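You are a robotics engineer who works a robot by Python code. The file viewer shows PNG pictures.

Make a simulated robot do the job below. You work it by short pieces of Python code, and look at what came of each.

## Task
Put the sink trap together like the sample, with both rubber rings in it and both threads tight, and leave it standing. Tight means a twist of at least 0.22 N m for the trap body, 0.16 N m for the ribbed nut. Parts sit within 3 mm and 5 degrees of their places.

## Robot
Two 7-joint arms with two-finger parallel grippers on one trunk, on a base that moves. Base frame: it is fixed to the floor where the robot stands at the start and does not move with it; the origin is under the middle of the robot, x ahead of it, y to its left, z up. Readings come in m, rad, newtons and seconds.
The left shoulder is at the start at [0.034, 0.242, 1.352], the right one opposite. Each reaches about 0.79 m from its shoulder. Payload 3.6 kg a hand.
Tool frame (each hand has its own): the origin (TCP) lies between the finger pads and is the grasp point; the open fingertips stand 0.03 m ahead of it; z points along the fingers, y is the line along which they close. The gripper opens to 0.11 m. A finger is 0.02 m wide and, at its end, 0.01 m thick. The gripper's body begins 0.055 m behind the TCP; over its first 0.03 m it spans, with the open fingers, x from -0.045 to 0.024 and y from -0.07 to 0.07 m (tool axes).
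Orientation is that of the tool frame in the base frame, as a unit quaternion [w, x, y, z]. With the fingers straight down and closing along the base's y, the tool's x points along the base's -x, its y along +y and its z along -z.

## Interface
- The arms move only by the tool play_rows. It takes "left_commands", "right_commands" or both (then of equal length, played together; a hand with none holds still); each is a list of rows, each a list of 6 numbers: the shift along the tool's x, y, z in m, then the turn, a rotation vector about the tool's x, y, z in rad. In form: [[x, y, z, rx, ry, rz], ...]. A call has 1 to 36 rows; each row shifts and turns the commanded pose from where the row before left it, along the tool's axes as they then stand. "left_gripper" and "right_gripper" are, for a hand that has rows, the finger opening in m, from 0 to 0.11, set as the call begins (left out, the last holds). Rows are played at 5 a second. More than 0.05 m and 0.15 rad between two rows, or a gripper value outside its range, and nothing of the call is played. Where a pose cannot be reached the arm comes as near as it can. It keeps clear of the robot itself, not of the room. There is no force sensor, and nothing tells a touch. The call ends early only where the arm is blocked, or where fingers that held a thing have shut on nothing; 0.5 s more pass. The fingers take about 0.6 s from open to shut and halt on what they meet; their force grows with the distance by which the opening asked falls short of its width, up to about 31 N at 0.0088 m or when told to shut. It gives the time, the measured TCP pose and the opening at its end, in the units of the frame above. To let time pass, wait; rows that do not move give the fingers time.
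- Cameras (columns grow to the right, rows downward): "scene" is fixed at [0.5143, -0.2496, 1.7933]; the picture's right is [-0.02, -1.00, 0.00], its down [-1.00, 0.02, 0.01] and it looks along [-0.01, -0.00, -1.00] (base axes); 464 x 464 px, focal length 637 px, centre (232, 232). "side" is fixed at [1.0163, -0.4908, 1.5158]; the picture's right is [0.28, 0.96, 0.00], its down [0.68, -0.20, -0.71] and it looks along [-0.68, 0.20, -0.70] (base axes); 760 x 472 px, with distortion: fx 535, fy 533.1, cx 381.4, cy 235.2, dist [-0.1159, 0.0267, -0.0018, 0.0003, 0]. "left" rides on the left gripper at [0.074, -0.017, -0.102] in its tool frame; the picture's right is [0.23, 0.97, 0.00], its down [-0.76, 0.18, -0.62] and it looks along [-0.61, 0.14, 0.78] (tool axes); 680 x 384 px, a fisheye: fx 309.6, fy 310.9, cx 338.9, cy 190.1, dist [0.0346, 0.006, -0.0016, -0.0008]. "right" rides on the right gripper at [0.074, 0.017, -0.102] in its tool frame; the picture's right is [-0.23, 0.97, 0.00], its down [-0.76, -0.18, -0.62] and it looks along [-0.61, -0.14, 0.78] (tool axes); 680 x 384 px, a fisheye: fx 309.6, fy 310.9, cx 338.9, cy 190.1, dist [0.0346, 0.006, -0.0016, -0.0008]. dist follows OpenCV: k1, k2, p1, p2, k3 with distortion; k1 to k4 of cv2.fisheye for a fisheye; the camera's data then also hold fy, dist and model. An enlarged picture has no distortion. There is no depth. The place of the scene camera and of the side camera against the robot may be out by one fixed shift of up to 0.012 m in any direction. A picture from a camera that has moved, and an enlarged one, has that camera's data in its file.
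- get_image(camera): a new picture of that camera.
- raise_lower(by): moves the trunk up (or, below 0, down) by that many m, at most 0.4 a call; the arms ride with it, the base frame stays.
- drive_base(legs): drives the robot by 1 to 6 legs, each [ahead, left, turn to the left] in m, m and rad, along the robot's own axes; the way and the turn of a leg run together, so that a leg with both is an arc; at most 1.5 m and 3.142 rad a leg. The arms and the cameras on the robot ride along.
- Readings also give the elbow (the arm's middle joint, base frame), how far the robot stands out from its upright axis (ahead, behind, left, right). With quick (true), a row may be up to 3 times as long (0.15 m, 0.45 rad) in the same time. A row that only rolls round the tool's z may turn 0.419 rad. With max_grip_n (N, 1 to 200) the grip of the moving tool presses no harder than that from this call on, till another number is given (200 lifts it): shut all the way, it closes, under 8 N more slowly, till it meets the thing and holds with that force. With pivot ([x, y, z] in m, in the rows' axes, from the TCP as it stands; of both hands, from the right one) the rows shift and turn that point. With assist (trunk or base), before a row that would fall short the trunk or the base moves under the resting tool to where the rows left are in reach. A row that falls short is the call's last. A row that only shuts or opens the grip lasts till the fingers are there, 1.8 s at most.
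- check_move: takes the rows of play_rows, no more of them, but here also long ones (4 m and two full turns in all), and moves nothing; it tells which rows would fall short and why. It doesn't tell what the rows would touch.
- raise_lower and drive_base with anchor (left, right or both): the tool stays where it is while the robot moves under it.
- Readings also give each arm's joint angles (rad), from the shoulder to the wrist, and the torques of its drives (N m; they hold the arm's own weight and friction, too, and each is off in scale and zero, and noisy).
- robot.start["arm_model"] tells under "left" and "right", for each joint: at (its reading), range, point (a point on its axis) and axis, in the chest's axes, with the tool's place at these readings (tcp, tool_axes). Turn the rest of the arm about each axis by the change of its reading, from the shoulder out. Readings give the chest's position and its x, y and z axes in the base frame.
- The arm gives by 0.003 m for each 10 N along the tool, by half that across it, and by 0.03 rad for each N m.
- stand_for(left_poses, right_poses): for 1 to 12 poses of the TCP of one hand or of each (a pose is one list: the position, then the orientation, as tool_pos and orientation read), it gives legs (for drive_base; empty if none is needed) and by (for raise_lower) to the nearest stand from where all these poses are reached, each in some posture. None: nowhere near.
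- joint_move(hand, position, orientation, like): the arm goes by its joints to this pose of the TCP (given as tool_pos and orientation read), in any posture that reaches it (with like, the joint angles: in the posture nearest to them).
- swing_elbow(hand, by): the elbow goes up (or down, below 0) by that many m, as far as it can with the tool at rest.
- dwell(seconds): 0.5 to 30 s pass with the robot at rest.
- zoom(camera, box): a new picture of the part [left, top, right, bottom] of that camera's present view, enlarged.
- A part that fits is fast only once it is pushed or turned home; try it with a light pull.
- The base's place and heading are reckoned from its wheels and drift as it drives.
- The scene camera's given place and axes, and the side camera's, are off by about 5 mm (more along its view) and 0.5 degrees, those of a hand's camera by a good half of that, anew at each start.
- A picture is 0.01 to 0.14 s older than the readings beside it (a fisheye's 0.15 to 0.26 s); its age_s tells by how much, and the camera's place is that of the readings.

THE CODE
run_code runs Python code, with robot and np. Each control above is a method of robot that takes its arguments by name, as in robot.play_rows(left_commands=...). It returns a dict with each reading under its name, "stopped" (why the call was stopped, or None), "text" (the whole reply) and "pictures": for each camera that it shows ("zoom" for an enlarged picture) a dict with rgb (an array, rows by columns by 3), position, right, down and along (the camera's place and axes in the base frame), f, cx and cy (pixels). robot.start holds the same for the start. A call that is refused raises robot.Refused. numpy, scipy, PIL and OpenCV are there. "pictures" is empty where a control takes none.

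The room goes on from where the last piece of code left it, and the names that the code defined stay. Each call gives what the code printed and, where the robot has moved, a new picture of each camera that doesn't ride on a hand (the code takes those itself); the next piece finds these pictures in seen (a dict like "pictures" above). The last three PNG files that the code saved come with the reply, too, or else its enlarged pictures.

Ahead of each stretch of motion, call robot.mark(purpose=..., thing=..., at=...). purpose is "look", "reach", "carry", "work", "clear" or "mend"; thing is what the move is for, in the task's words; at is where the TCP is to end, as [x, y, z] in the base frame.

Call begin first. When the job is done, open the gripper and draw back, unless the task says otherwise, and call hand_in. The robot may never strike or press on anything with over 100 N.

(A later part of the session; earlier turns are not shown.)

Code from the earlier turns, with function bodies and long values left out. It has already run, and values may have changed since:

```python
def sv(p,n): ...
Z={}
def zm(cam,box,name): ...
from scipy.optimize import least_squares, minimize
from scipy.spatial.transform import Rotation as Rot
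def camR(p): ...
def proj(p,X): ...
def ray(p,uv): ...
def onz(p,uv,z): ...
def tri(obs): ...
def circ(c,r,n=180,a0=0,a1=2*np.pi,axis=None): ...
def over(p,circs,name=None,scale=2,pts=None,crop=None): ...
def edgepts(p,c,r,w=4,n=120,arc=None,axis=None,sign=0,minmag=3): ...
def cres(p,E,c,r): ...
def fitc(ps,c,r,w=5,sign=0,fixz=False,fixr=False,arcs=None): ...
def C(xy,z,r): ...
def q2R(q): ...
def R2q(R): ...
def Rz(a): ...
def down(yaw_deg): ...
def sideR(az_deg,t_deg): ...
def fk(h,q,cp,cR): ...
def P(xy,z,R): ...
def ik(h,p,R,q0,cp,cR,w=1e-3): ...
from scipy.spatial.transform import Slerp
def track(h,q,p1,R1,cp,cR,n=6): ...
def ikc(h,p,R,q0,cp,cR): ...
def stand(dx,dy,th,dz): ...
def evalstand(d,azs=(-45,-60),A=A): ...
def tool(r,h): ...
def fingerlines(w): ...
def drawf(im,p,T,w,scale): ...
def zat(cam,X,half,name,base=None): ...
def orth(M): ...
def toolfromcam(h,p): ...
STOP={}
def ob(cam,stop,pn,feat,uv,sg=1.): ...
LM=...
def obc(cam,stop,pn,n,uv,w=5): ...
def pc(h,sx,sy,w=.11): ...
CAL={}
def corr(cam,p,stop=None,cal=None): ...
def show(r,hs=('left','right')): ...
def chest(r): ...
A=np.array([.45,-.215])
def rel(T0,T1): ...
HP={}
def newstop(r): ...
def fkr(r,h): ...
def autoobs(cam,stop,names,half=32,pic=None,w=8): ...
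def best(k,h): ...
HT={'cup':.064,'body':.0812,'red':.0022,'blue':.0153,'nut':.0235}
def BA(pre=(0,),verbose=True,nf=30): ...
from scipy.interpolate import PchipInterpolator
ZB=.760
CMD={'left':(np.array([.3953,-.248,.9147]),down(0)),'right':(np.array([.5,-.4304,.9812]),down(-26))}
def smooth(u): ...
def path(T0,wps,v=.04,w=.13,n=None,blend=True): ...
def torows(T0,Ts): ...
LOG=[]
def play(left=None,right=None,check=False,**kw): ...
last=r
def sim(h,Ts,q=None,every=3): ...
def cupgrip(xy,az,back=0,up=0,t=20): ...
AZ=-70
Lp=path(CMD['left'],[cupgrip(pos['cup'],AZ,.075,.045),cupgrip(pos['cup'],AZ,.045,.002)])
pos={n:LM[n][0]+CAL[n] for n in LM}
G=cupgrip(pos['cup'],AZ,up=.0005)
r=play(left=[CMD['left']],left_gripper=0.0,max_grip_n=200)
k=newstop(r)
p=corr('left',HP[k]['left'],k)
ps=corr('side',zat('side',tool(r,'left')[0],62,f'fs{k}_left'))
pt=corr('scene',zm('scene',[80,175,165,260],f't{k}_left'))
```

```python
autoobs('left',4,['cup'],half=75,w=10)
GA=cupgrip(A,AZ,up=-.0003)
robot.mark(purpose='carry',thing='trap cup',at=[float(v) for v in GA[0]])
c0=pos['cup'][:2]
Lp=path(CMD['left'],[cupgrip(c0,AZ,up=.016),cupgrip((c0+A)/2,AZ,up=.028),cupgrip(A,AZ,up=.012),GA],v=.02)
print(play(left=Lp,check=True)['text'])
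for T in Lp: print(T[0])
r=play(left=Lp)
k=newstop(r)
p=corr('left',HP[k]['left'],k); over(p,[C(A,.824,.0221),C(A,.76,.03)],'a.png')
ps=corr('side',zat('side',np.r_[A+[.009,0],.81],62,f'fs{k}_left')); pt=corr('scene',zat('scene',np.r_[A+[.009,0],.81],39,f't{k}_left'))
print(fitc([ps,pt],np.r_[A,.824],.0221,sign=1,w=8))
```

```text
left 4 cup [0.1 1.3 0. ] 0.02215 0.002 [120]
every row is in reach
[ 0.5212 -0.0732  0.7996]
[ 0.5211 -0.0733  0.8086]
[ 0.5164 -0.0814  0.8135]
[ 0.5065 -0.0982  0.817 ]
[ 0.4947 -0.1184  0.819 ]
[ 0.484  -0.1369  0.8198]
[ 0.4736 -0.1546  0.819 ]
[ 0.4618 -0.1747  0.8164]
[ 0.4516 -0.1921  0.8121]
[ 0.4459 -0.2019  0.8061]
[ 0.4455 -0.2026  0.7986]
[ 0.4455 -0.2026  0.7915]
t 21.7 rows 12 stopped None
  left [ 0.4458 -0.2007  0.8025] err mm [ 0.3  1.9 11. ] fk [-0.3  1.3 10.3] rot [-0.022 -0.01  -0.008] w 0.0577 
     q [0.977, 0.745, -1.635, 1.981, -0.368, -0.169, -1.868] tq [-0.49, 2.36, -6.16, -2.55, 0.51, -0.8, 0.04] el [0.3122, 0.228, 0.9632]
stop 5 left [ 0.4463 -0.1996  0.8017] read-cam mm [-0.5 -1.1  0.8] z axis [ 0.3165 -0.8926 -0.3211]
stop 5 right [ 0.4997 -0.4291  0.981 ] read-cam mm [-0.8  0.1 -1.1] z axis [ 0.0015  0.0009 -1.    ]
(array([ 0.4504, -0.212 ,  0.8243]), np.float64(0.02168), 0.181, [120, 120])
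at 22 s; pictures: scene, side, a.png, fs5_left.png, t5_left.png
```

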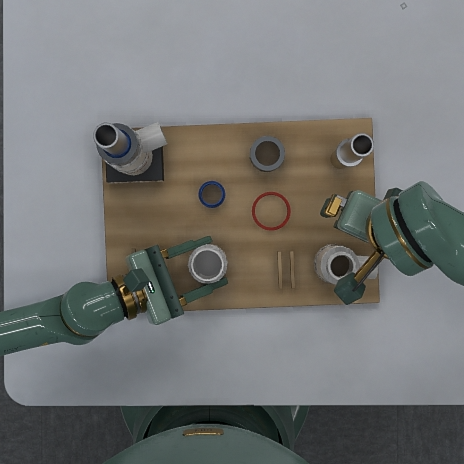

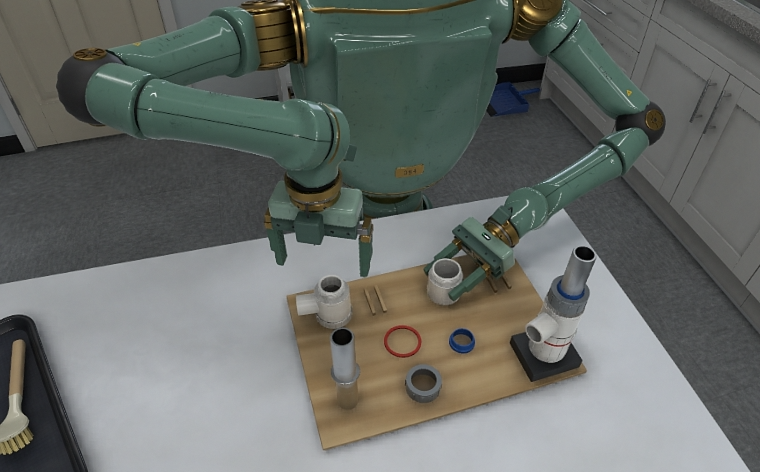

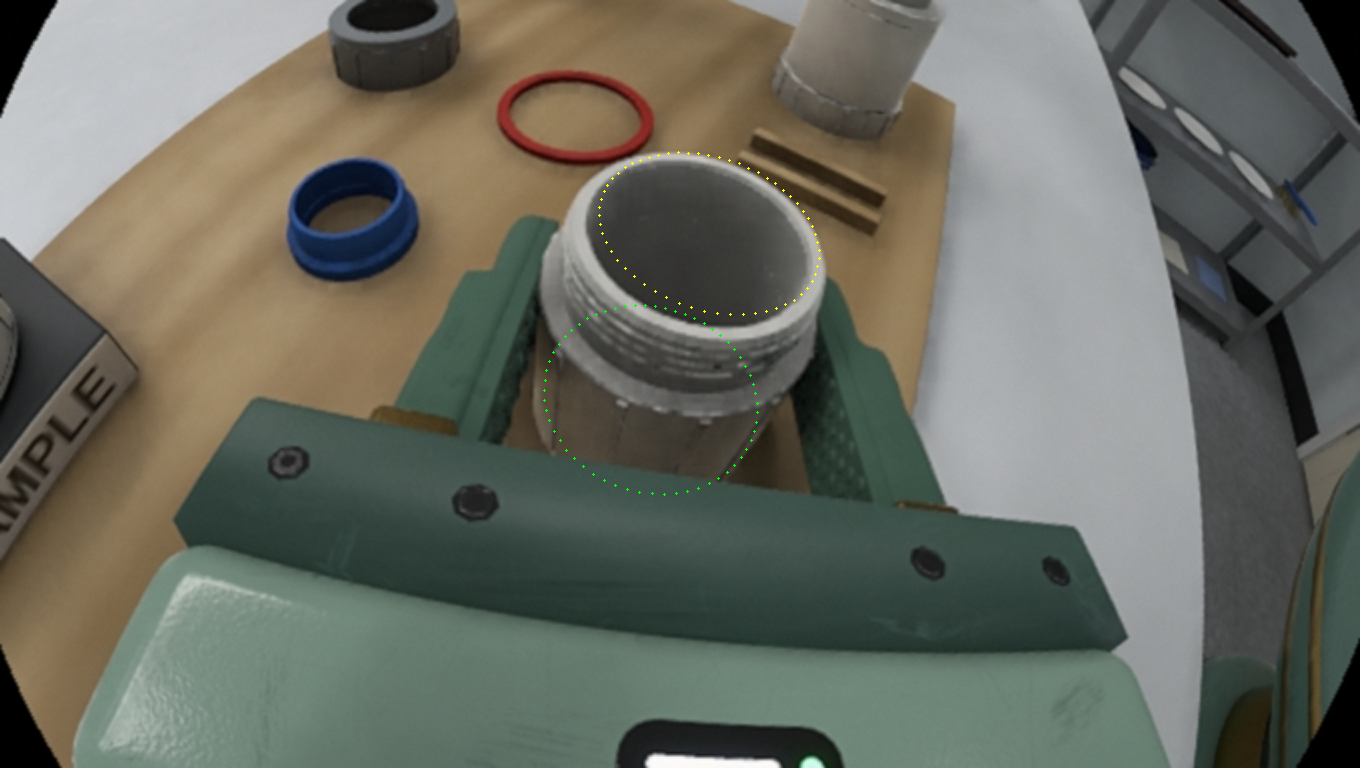

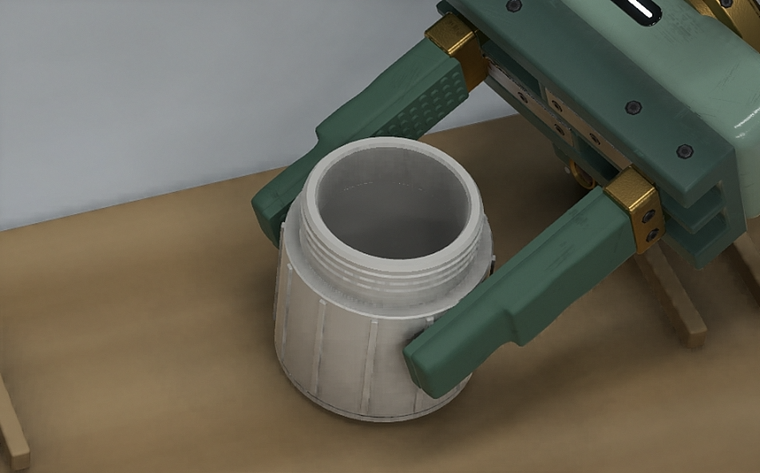

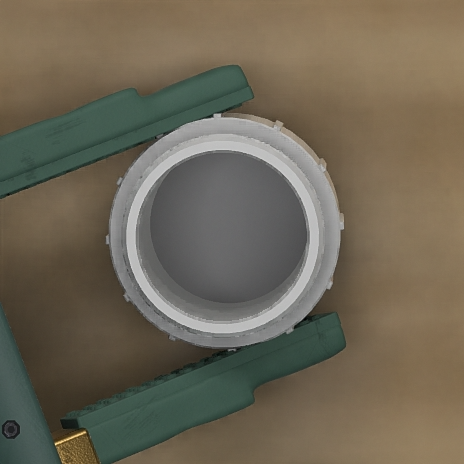

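```python
print(r['text'])
def jac(h,r,X):
    a,b,pts,axs=fk(h,r[h+'_joint angles'],*chest(r)); return np.cross(axs,np.array(X)-pts),axs
Jv,Jw=jac('left',r,[.45,-.212,.76]); print(Jv.T)
A1=np.array([.4504,-.212])
over(ps,[C(A1,.8243,.0221),C(A1,.8083,.030),C(A1,.7603,.030)],'a.png',crop=[230,100,560,450],scale=3)
over(pt,[C(A1,.8243,.0221),C(A1,.8083,.030),C(A1,.7603,.030)],'b.png',crop=[80,80,380,380],scale=3)
p=corr('side',Z['s_cup'])
print('rail top',tri([(corr('scene',Z['t_cup']),(298,231)),(p,(202,221))]),'rail foot on board',onz(p,[(205,234)],.76))
pb=corr('scene',zm('scene',[90,70,390,370],'t5_all'))
```

```text
time: 21.7
left_tool_pos: [0.4458, -0.2007, 0.8025]
left_orientation: [0.336, 0.663, -0.469, 0.477]
left_gripper_width: 0.0577
left_joint angles: [0.977, 0.745, -1.635, 1.981, -0.368, -0.169, -1.868]
left_joint torques: [-0.49, 2.36, -6.16, -2.55, 0.51, -0.8, 0.04]
left_elbow: [0.3122, 0.228, 0.9632]
right_tool_pos: [0.4989, -0.429, 0.9799]
right_orientation: [0.0, 0.225, 0.974, 0.001]
right_gripper_width: 0.1099
right_joint angles: [2.033, 0.915, -1.798, 2.042, -1.988, 1.794, -2.145]
right_joint torques: [11.73, -1.5, 8.12, -0.6, 0.03, 0.21, 0.06]
right_elbow: [0.3437, -0.6702, 1.1876]
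left joints allow a turn about the tool's z of: [2.443, -6.283]
trunk travel left (down, up): [-0.256, 0.507]
robot x, y, heading: [0.0495, -0.204, -0.001]
stands out: [0.506, 0.308, 0.495, 0.539]
chest position: [0.1168, -0.2015, 1.142]
chest axes: [[0.982, -0.0007, -0.189], [0.0006, 1.0, -0.0007], [0.189, 0.0006, 0.982]]
[[ 0.3786  0.1787  0.3874 -0.3086 -0.048  -0.1752 -0.0338]
 [ 0.0001  0.4894 -0.0341 -0.2416 -0.0018 -0.0906 -0.0117]
 [ 0.314  -0.1783  0.3441  0.3187 -0.0272  0.0477 -0.0009]]
rail top (array([ 0.4931, -0.1137,  0.7653]), array([0.0008, 0.0008])) rail foot on board [[ 0.4936 -0.113   0.76  ]]
at 22 s; pictures: a.png, b.png, t5_all.png
```

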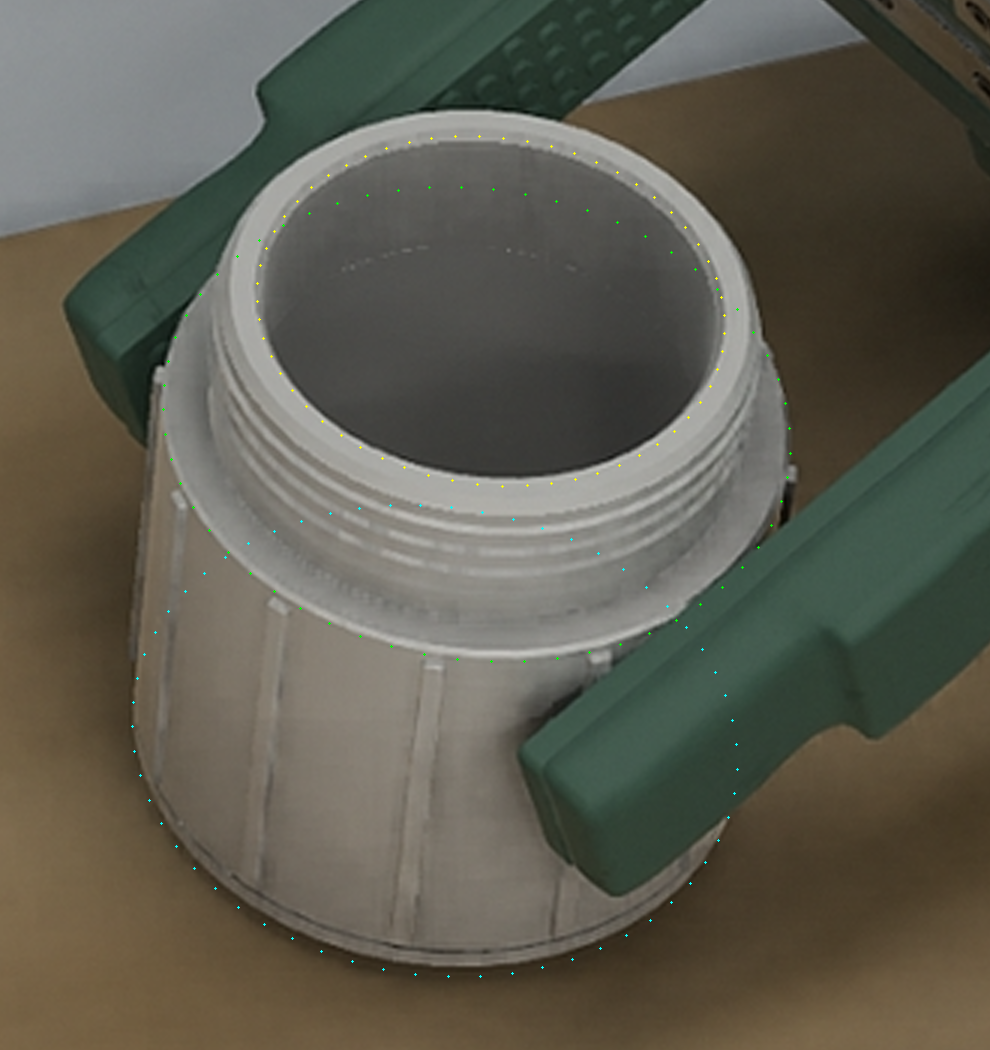

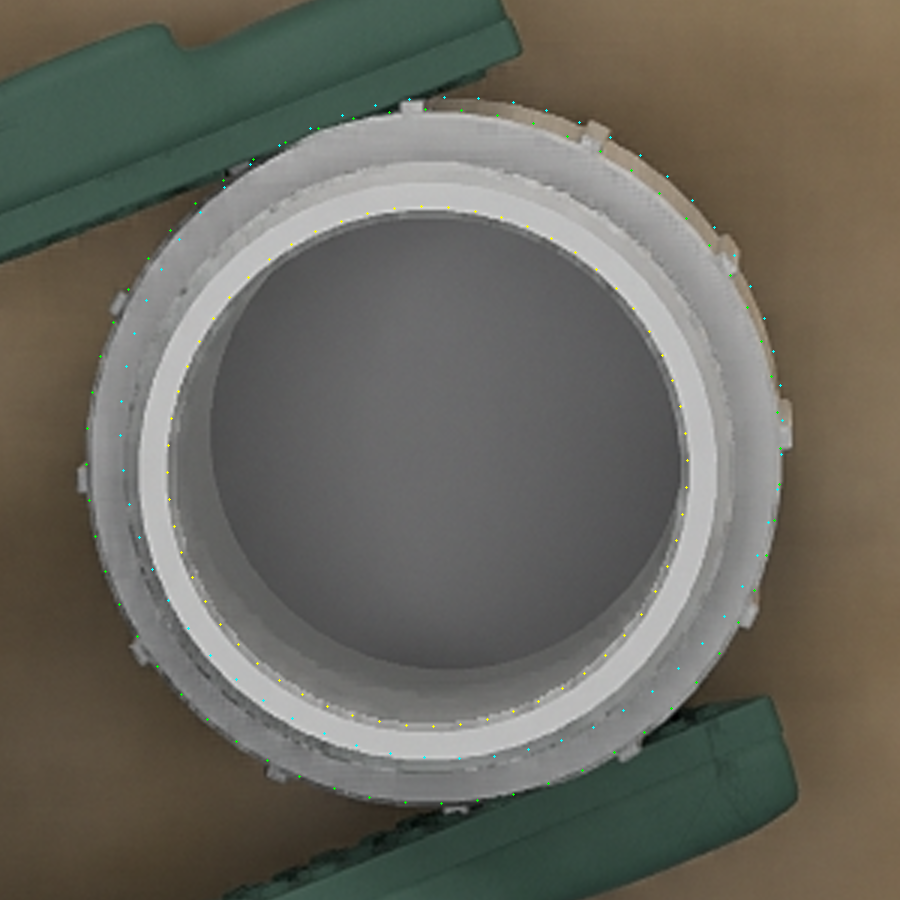

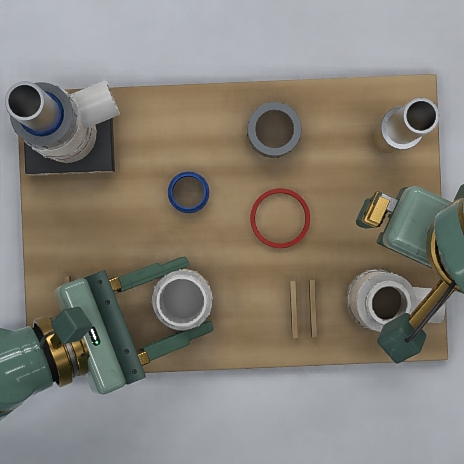

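```python
pos0=dict(pos)
def both(n,X,r_,half=39,w=10,sign=1,tag=''):
    a=corr('side',zat('side',np.array(X)+[.009,0,0],62,f's_{n}{tag}')); b=corr('scene',zat('scene',np.array(X)+[.009,0,0],half,f't_{n}{tag}'))
    f=fitc([a,b],X,r_,w=w,sign=sign,fixz=True,fixr=True); f=fitc([a,b],f[0],r_,w=3,sign=sign); print(n,f); return f[0]
sc=corr('scene',seen['scene'])
for n,uv in[('red',(271.5,211)),('blue',(212,194)),('nut',(267.5,154)),('pipe',(362,145)),('samp',(107,136)),('body',(340,266))]:
    X=onz(sc,uv,pos0[n][2])[0]; pos[n]=both(n,X,LM[n][1],sign=0 if n=='red' else 1,tag='5'); print('   moved',pos[n]-pos0[n])
ns=['red','blue','nut','pipe','samp','body']
P0=np.array([pos0[n][:2] for n in ns]);P1=np.array([pos[n][:2] for n in ns])
s=least_squares(lambda x:(P0@Rz(x[2])[:2,:2].T+x[:2]-P1).ravel(),[0,0,0]); print(s.x,np.degrees(s.x[2]),s.fun*1e3)
e0=np.array([.4933,-.1133]); e1=Rz(s.x[2])[:2,:2]@e0+s.x[:2]; d=(A-c0)/np.linalg.norm(A-c0); nn=np.array([d[1],-d[0]])
print(e1,(e0-c0)@nn,(e1-c0)@nn,(e1-c0)@d)
sv(np.hstack([Z['s_samp5']['rgb'],Z['s_pipe5']['rgb']]),'a.png')
```

```text
red (array([ 0.5308, -0.3149,  0.7627]), np.float64(0.03128), 0.065, [120, 120])
   moved [-0.0086 -0.0069  0.0008]
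blue (array([ 0.5601, -0.2198,  0.7754]), np.float64(0.01653), 0.004, [103, 120])
   moved [-0.0124 -0.0054 -0.0001]
nut (array([ 0.6219, -0.3098,  0.7833]), np.float64(0.0197), 0.069, [120, 120])
   moved [-0.0085 -0.003   0.    ]
pipe (array([ 0.6124, -0.4283,  0.9336]), np.float64(0.01292), 0.054, [120, 120])
   moved [-0.0033 -0.0034  0.0001]
samp (array([ 0.622 , -0.0976,  1.0063]), np.float64(0.01292), 0.002, [120, 120])
   moved [-0.0172 -0.0029 -0.    ]
body (array([ 0.4443, -0.413 ,  0.8414]), np.float64(0.0168), 0.149, [120, 103])
   moved [-0.0039 -0.0109  0.0003]
[-0.0209 -0.0302  0.0428] 2.450751857164866 [ 0.318  -0.0212  0.1211 -0.148   0.1202  0.0071 -0.0178 -0.0715 -0.291   0.0294 -0.2505  0.2042]
[ 0.4768 -0.1223] 0.013939498218571178 0.023661330792571558 0.05644386276987551
at 22 s; pictures: s_body5.png, t_body5.png, a.png
```

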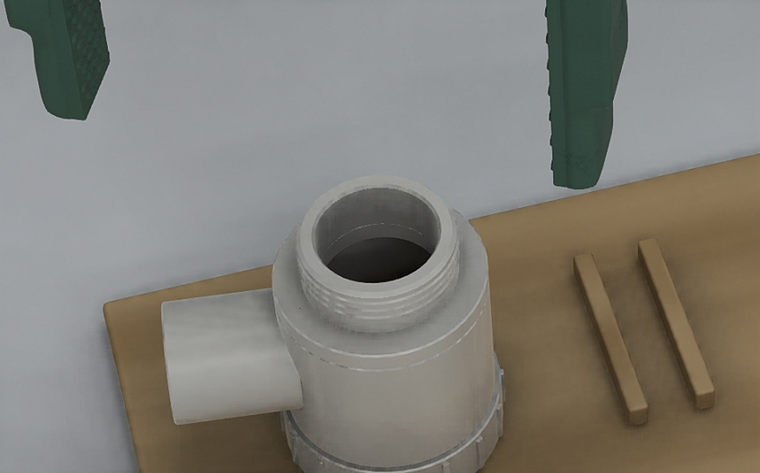

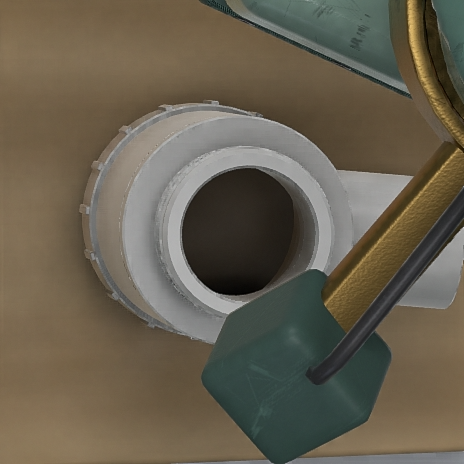

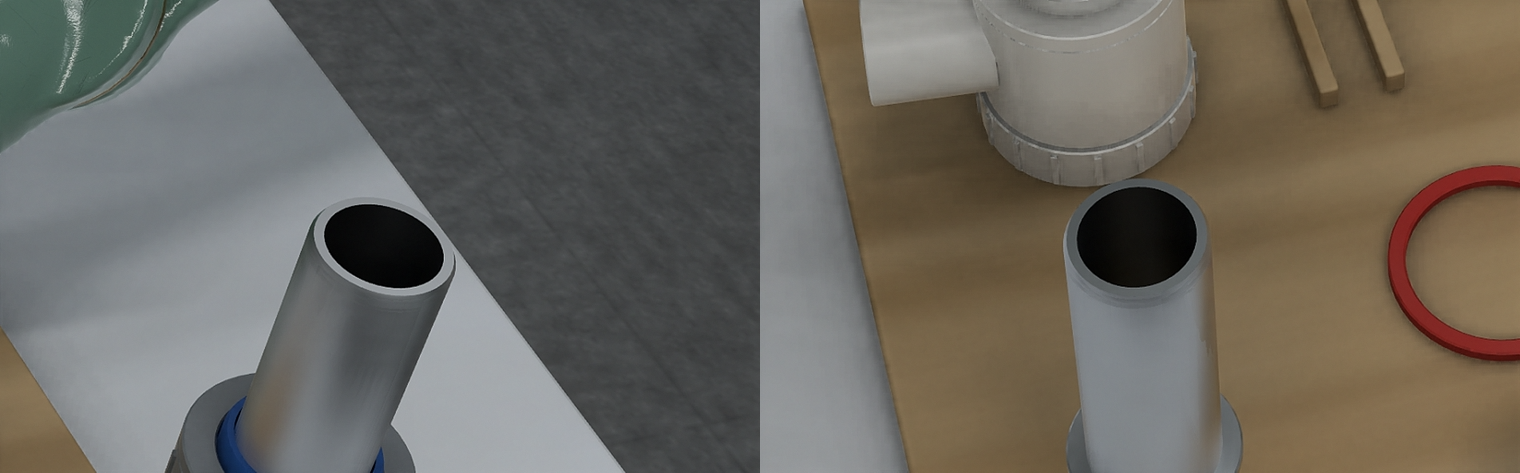

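```python
a=corr('side',Z['s_sample_bot']);b=corr('scene',Z['t_sample'])
X,res=tri([(a,(256,211)),(b,(393,145))]); print(X,res,X-pos0['samp'],np.hypot(*(X-pos0['samp'])[:2]))
ax=np.r_[(X-pos0['samp'])[:2],0]
s0=pos0['samp'][:2]
over(a,[(X,.017,ax),(X,.0135,ax),C(s0,.8355,.0313),C(s0,.8325,.0313),C(s0,.9025,.0295)],'a.png',crop=[190,0,610,420],scale=3);
```

```text
[ 0.6581 -0.1522  0.8736] [0.0001 0.0001] [ 0.0189 -0.0575 -0.1327] 0.06049542331382802
at 22 s; pictures: a.png
```

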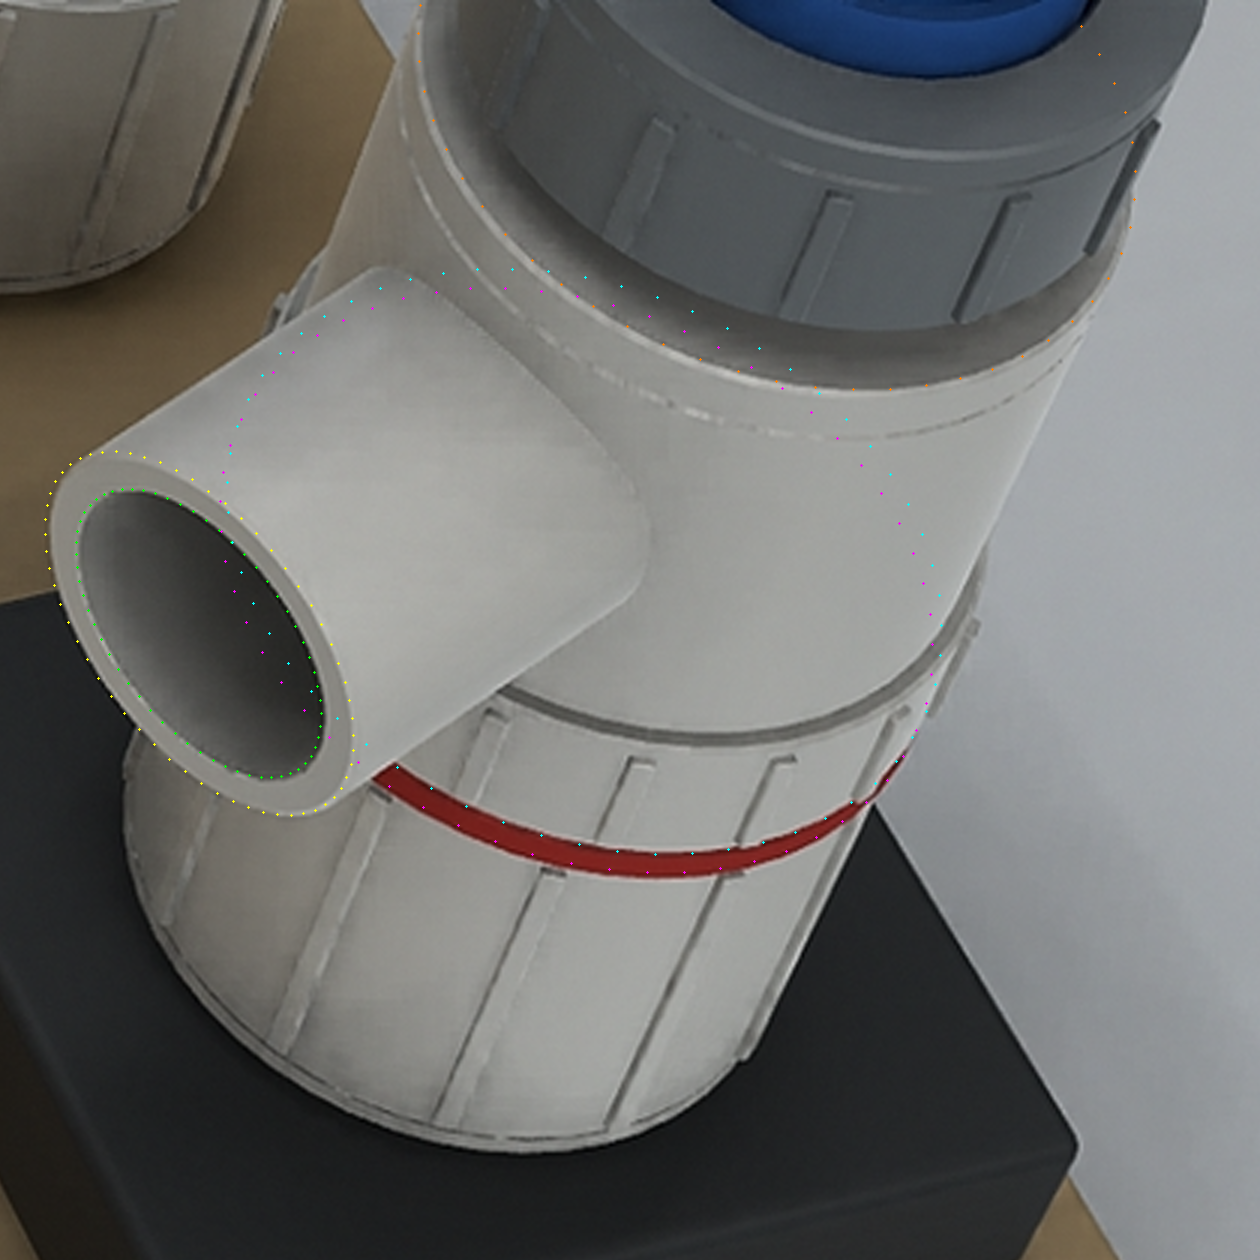

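```python
def cupgrip(xy,az,back=0,up=0,t=19):
    R=sideR(az,t); return np.r_[xy[:2],ZB+.0275+up]-(0.018+back)*R[:,2],R
Tm=best(5,'left'); print(Tm)
G=cupgrip(A1,-70.5)
robot.mark(purpose='mend',thing='trap cup',at=[float(v) for v in G[0]])
r=play(left=path(CMD['left'],[(Tm[0]-[0,0,.0005],Tm[1])],n=3))
cc=both('cup',np.r_[A1,.8243],.0221,tag='6')
sv(robot.get_image(camera='left')['pictures']['left'],'a.png')
```

```text
(array([ 0.4458, -0.2006,  0.802 ]), array([[ 0.1059, -0.9425,  0.3171],
       [-0.3025, -0.3343, -0.8926],
       [ 0.9473, -0.0014, -0.3205]]))
t 22.4 rows 3 stopped None
  left [ 0.4458 -0.2007  0.8025] err mm [ 0.  -0.1  1. ] fk [0.1 0.4 1.2] rot [-0.004 -0.    -0.003] w 0.0576 
     q [0.974, 0.749, -1.63, 1.984, -0.375, -0.162, -1.866] tq [9.09, 1.92, 3.91, 3.98, -0.34, -0.21, -0.01] el [0.3123, 0.2324, 0.9608]
cup (array([ 0.4504, -0.2118,  0.8247]), np.float64(0.02174), 0.195, [120, 120])
at 22 s; pictures: scene, side, s_cup6.png, t_cup6.png, a.png
```

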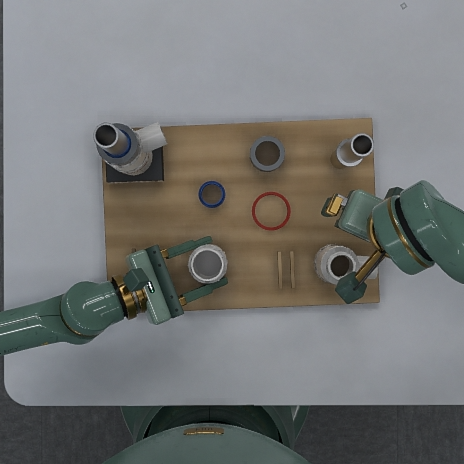

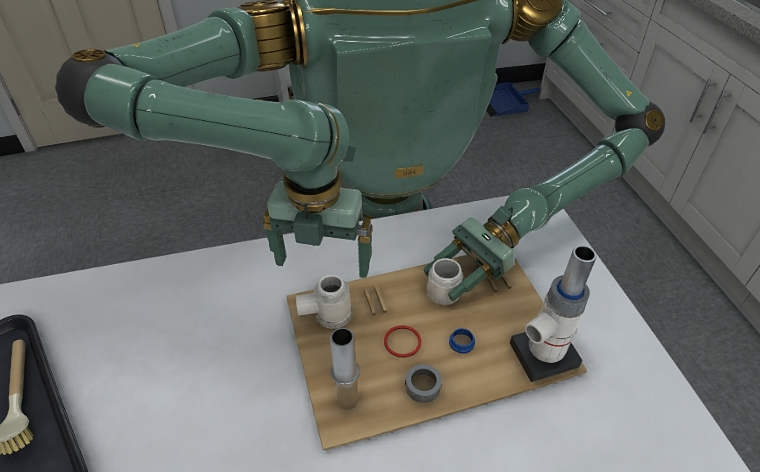

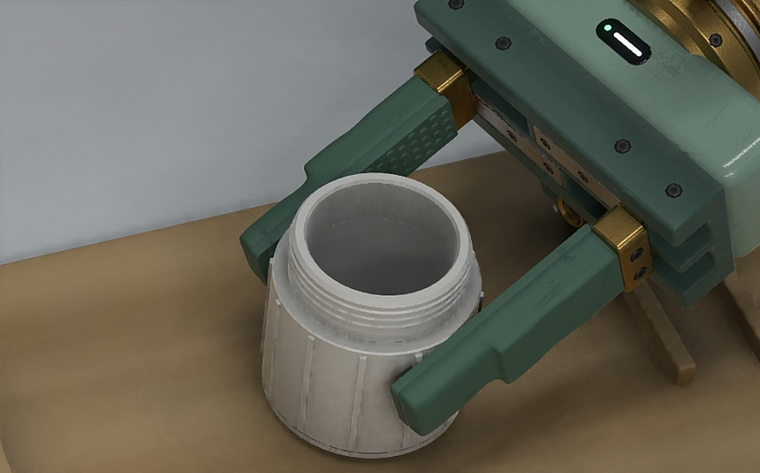

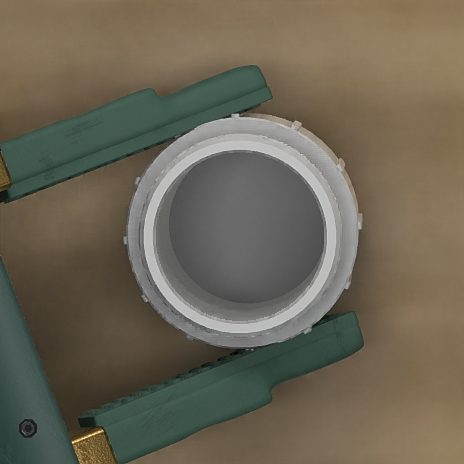

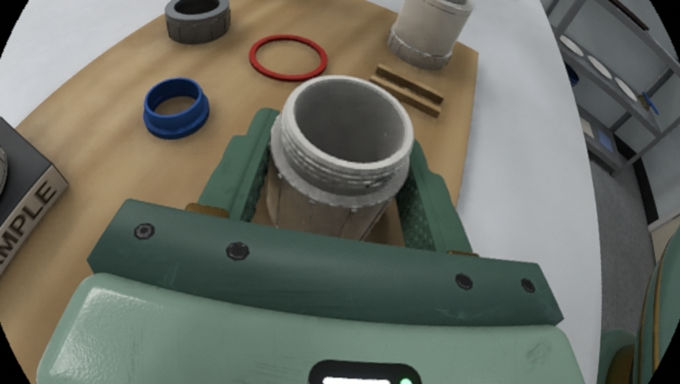

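```python
A1=cc[:2]; G=cupgrip(A1,-70.5)
r=play(left=[CMD['left']]*2+path(CMD['left'],[G],n=4),left_gripper=0.072)
T=best_now=fkr(r,'left')
if abs(T[0][2]-G[0][2])<.002 and not r['stopped']:
    r=play(left=[CMD['left']],left_gripper=0.045)
k=newstop(r)
cc=both('cup',np.r_[A1,.8243],.0221,tag='7')
sv(HP[k]['left'],'a.png')
```

```text
t 24.2 rows 6 stopped None
  left [ 0.444  -0.1955  0.792 ] err mm [-0.8  0.2 -1.4] fk [-0.3  1.2 -0.5] rot [ 0.002 -0.001  0.001] w 0.0717 
     q [0.944, 0.756, -1.616, 1.965, -0.401, -0.138, -1.876] tq [9.69, 0.86, 5.4, 5.14, -0.36, 0.12, -0.01] el [0.3038, 0.2293, 0.9571]
t 24.8 rows 1 stopped None
  left [ 0.4432 -0.1961  0.7936] err mm [-1.6 -0.4  0.2] fk [-1.9  0.6 -0.1] rot [ 0.003  0.001 -0.002] w 0.0576 
     q [0.946, 0.756, -1.62, 1.969, -0.398, -0.141, -1.876] tq [9.49, 1.46, 4.92, 5.05, -0.36, 0.12, 0.03] el [0.3044, 0.2338, 0.957]
stop 6 left [ 0.4442 -0.1936  0.7922] read-cam mm [-1.  -2.5  1.4] z axis [ 0.3118 -0.8916 -0.3283]
stop 6 right [ 0.5008 -0.4293  0.9824] read-cam mm [-1.6 -1.1 -2.1] z axis [ 0.0012  0.0016 -1.    ]
cup (array([ 0.4499, -0.212 ,  0.8253]), np.float64(0.02216), 0.038, [120, 120])
at 25 s; pictures: scene, side, s_cup7.png, t_cup7.png, a.png
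```

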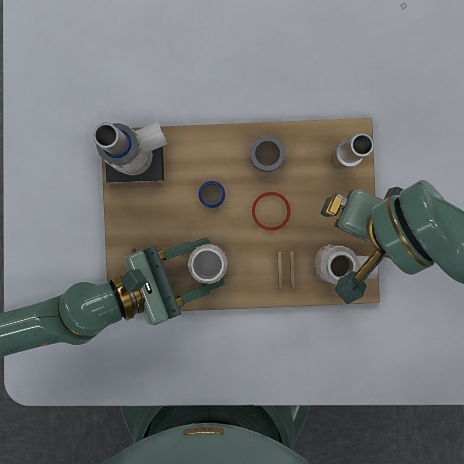

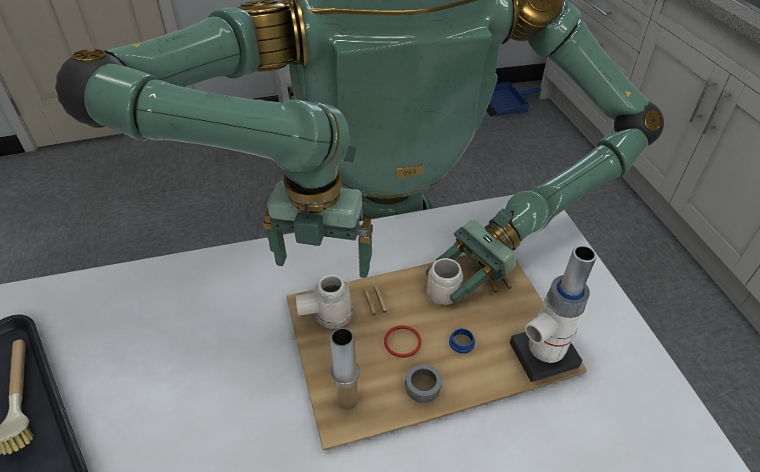

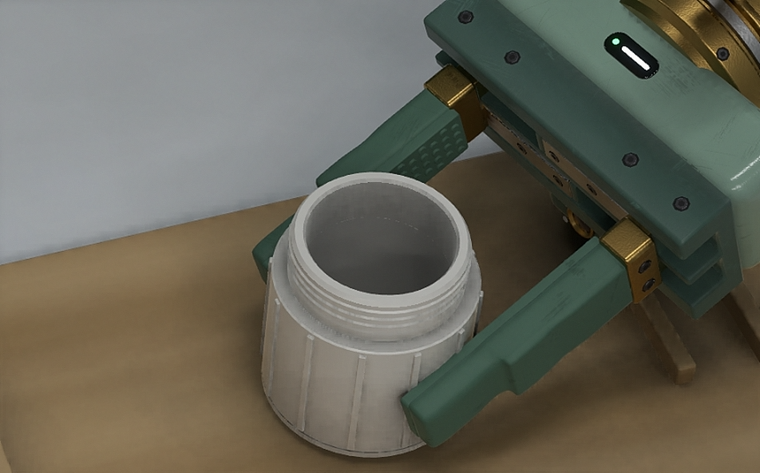

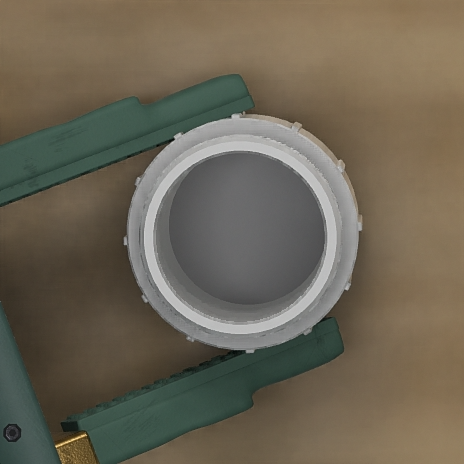

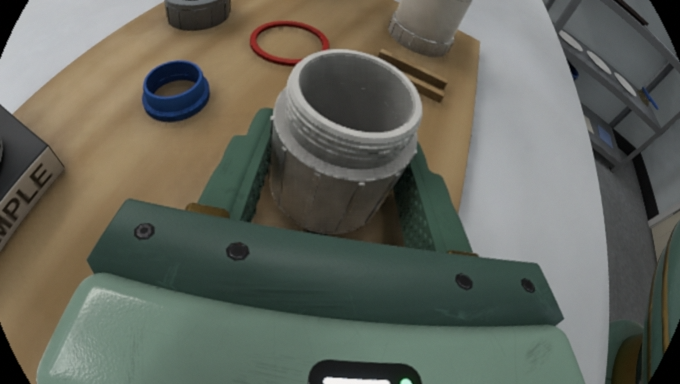

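```python
pos['cup']=cc; A=cc[:2].copy()
def addlm(name,base,X,tag):
    LM[name]=(np.array(X),LM[base][1]); CAL[name]=np.zeros(3)
    if base in HT: HT[name]=HT[base]
    for cam,pn in(('side',f's_{base}{tag}'),('scene',f't_{base}{tag}')):
        p=corr(cam,Z[pn]); c=fitc([p],X,LM[base][1],w=2,sign=0 if base=='red' else 1,fixz=True)[0]; ob(cam,6,pn,name,proj(p,[c])[0],.7)
for n in ns: addlm(n+'2',n,pos[n],'5')
addlm('cup2','cup',cc,'7')
def autoobs(cam,stop,names,half=32,w=8):
    for n in names:
        X=LM[n][0]+CAL[n]; pn=f'o{stop}_{cam}_{n}'; sg=0 if n.startswith('red') else 1
        p=zat(cam,X,half,pn,corr(cam,HP[stop][cam],stop)); pc_=corr(cam,p,stop)
        c,r_,e,kx=fitc([pc_],X,LM[n][1],w=w,sign=sg,fixz=True,fixr=True)
        c,r_,e,kx=fitc([pc_],c,LM[n][1],w=3,sign=sg,fixz=True)
        print(cam,stop,n,((c-X)*1e3).round(1),r_,e,kx); ob(cam,stop,pn,n,proj(pc_,[c])[0],p['f']*.001)
autoobs('left',6,['cup2'],half=70,w=12); autoobs('left',6,['red2'],half=42,w=12)
RG=np.r_[pos['red'][:2],ZB+.0305]
robot.mark(purpose='reach',thing='red rubber ring',at=[float(v) for v in RG])
Rp=path(CMD['right'],[(RG+[0,0,.075],down(-26)),(RG+[0,0,.012],down(-26))],v=.03)
print(play(right=Rp,check=True)['text'])
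r=play(right=Rp,right_gripper=0.078)
k=newstop(r)
autoobs('right',k,['red2'],half=85,w=12)
T=best(k,'right')
p=corr('right',Z[f'o{k}_right_red2'],k); sv(drawf(over(p,[C(pos['red'][:2],.763,.0313),C(pos['red'][:2],.763,.0265)],scale=2),p,STOP[k]['right'],.078,2),'a.png')
p=corr('side',zat('side',T[0]+[.009,0,-.02],62,f'fs{k}_right')); sv(drawf(over(p,[],scale=2),p,T,.078,2),'b.png')
```

```text
left 6 cup2 [0.1 2.2 0. ] 0.02214 0.022 [120]
left 6 red2 [-0.1  2.3 -0. ] 0.03126 0.066 [103]
every row is in reach
t 27.3 rows 10 stopped None
  right [ 0.5303 -0.3123  0.8009] err mm [-0.5  2.6 -1.6] fk [-0.2  2.7 -1.8] rot [ 0.004  0.001 -0.   ] w 0.0781 
     q [1.618, 0.482, -1.857, 1.702, -2.176, 1.471, -1.843] tq [13.9, 0.45, 7.89, 1.13, -0.05, 0.1, 0.14] el [0.4235, -0.5643, 1.0898]
stop 7 left [ 0.4443 -0.1934  0.7922] read-cam mm [-1.1 -2.6  1.4] z axis [ 0.312  -0.8916 -0.3281]
stop 7 right [ 0.5311 -0.3125  0.8019] read-cam mm [-0.8  0.2 -1. ] z axis [ 0.0003  0.0006 -1.    ]
right 7 red2 [ 0.7  0.2 -0. ] 0.03155 0.031 [120]
at 27 s; pictures: scene, side, a.png, fs7_right.png, b.png
```

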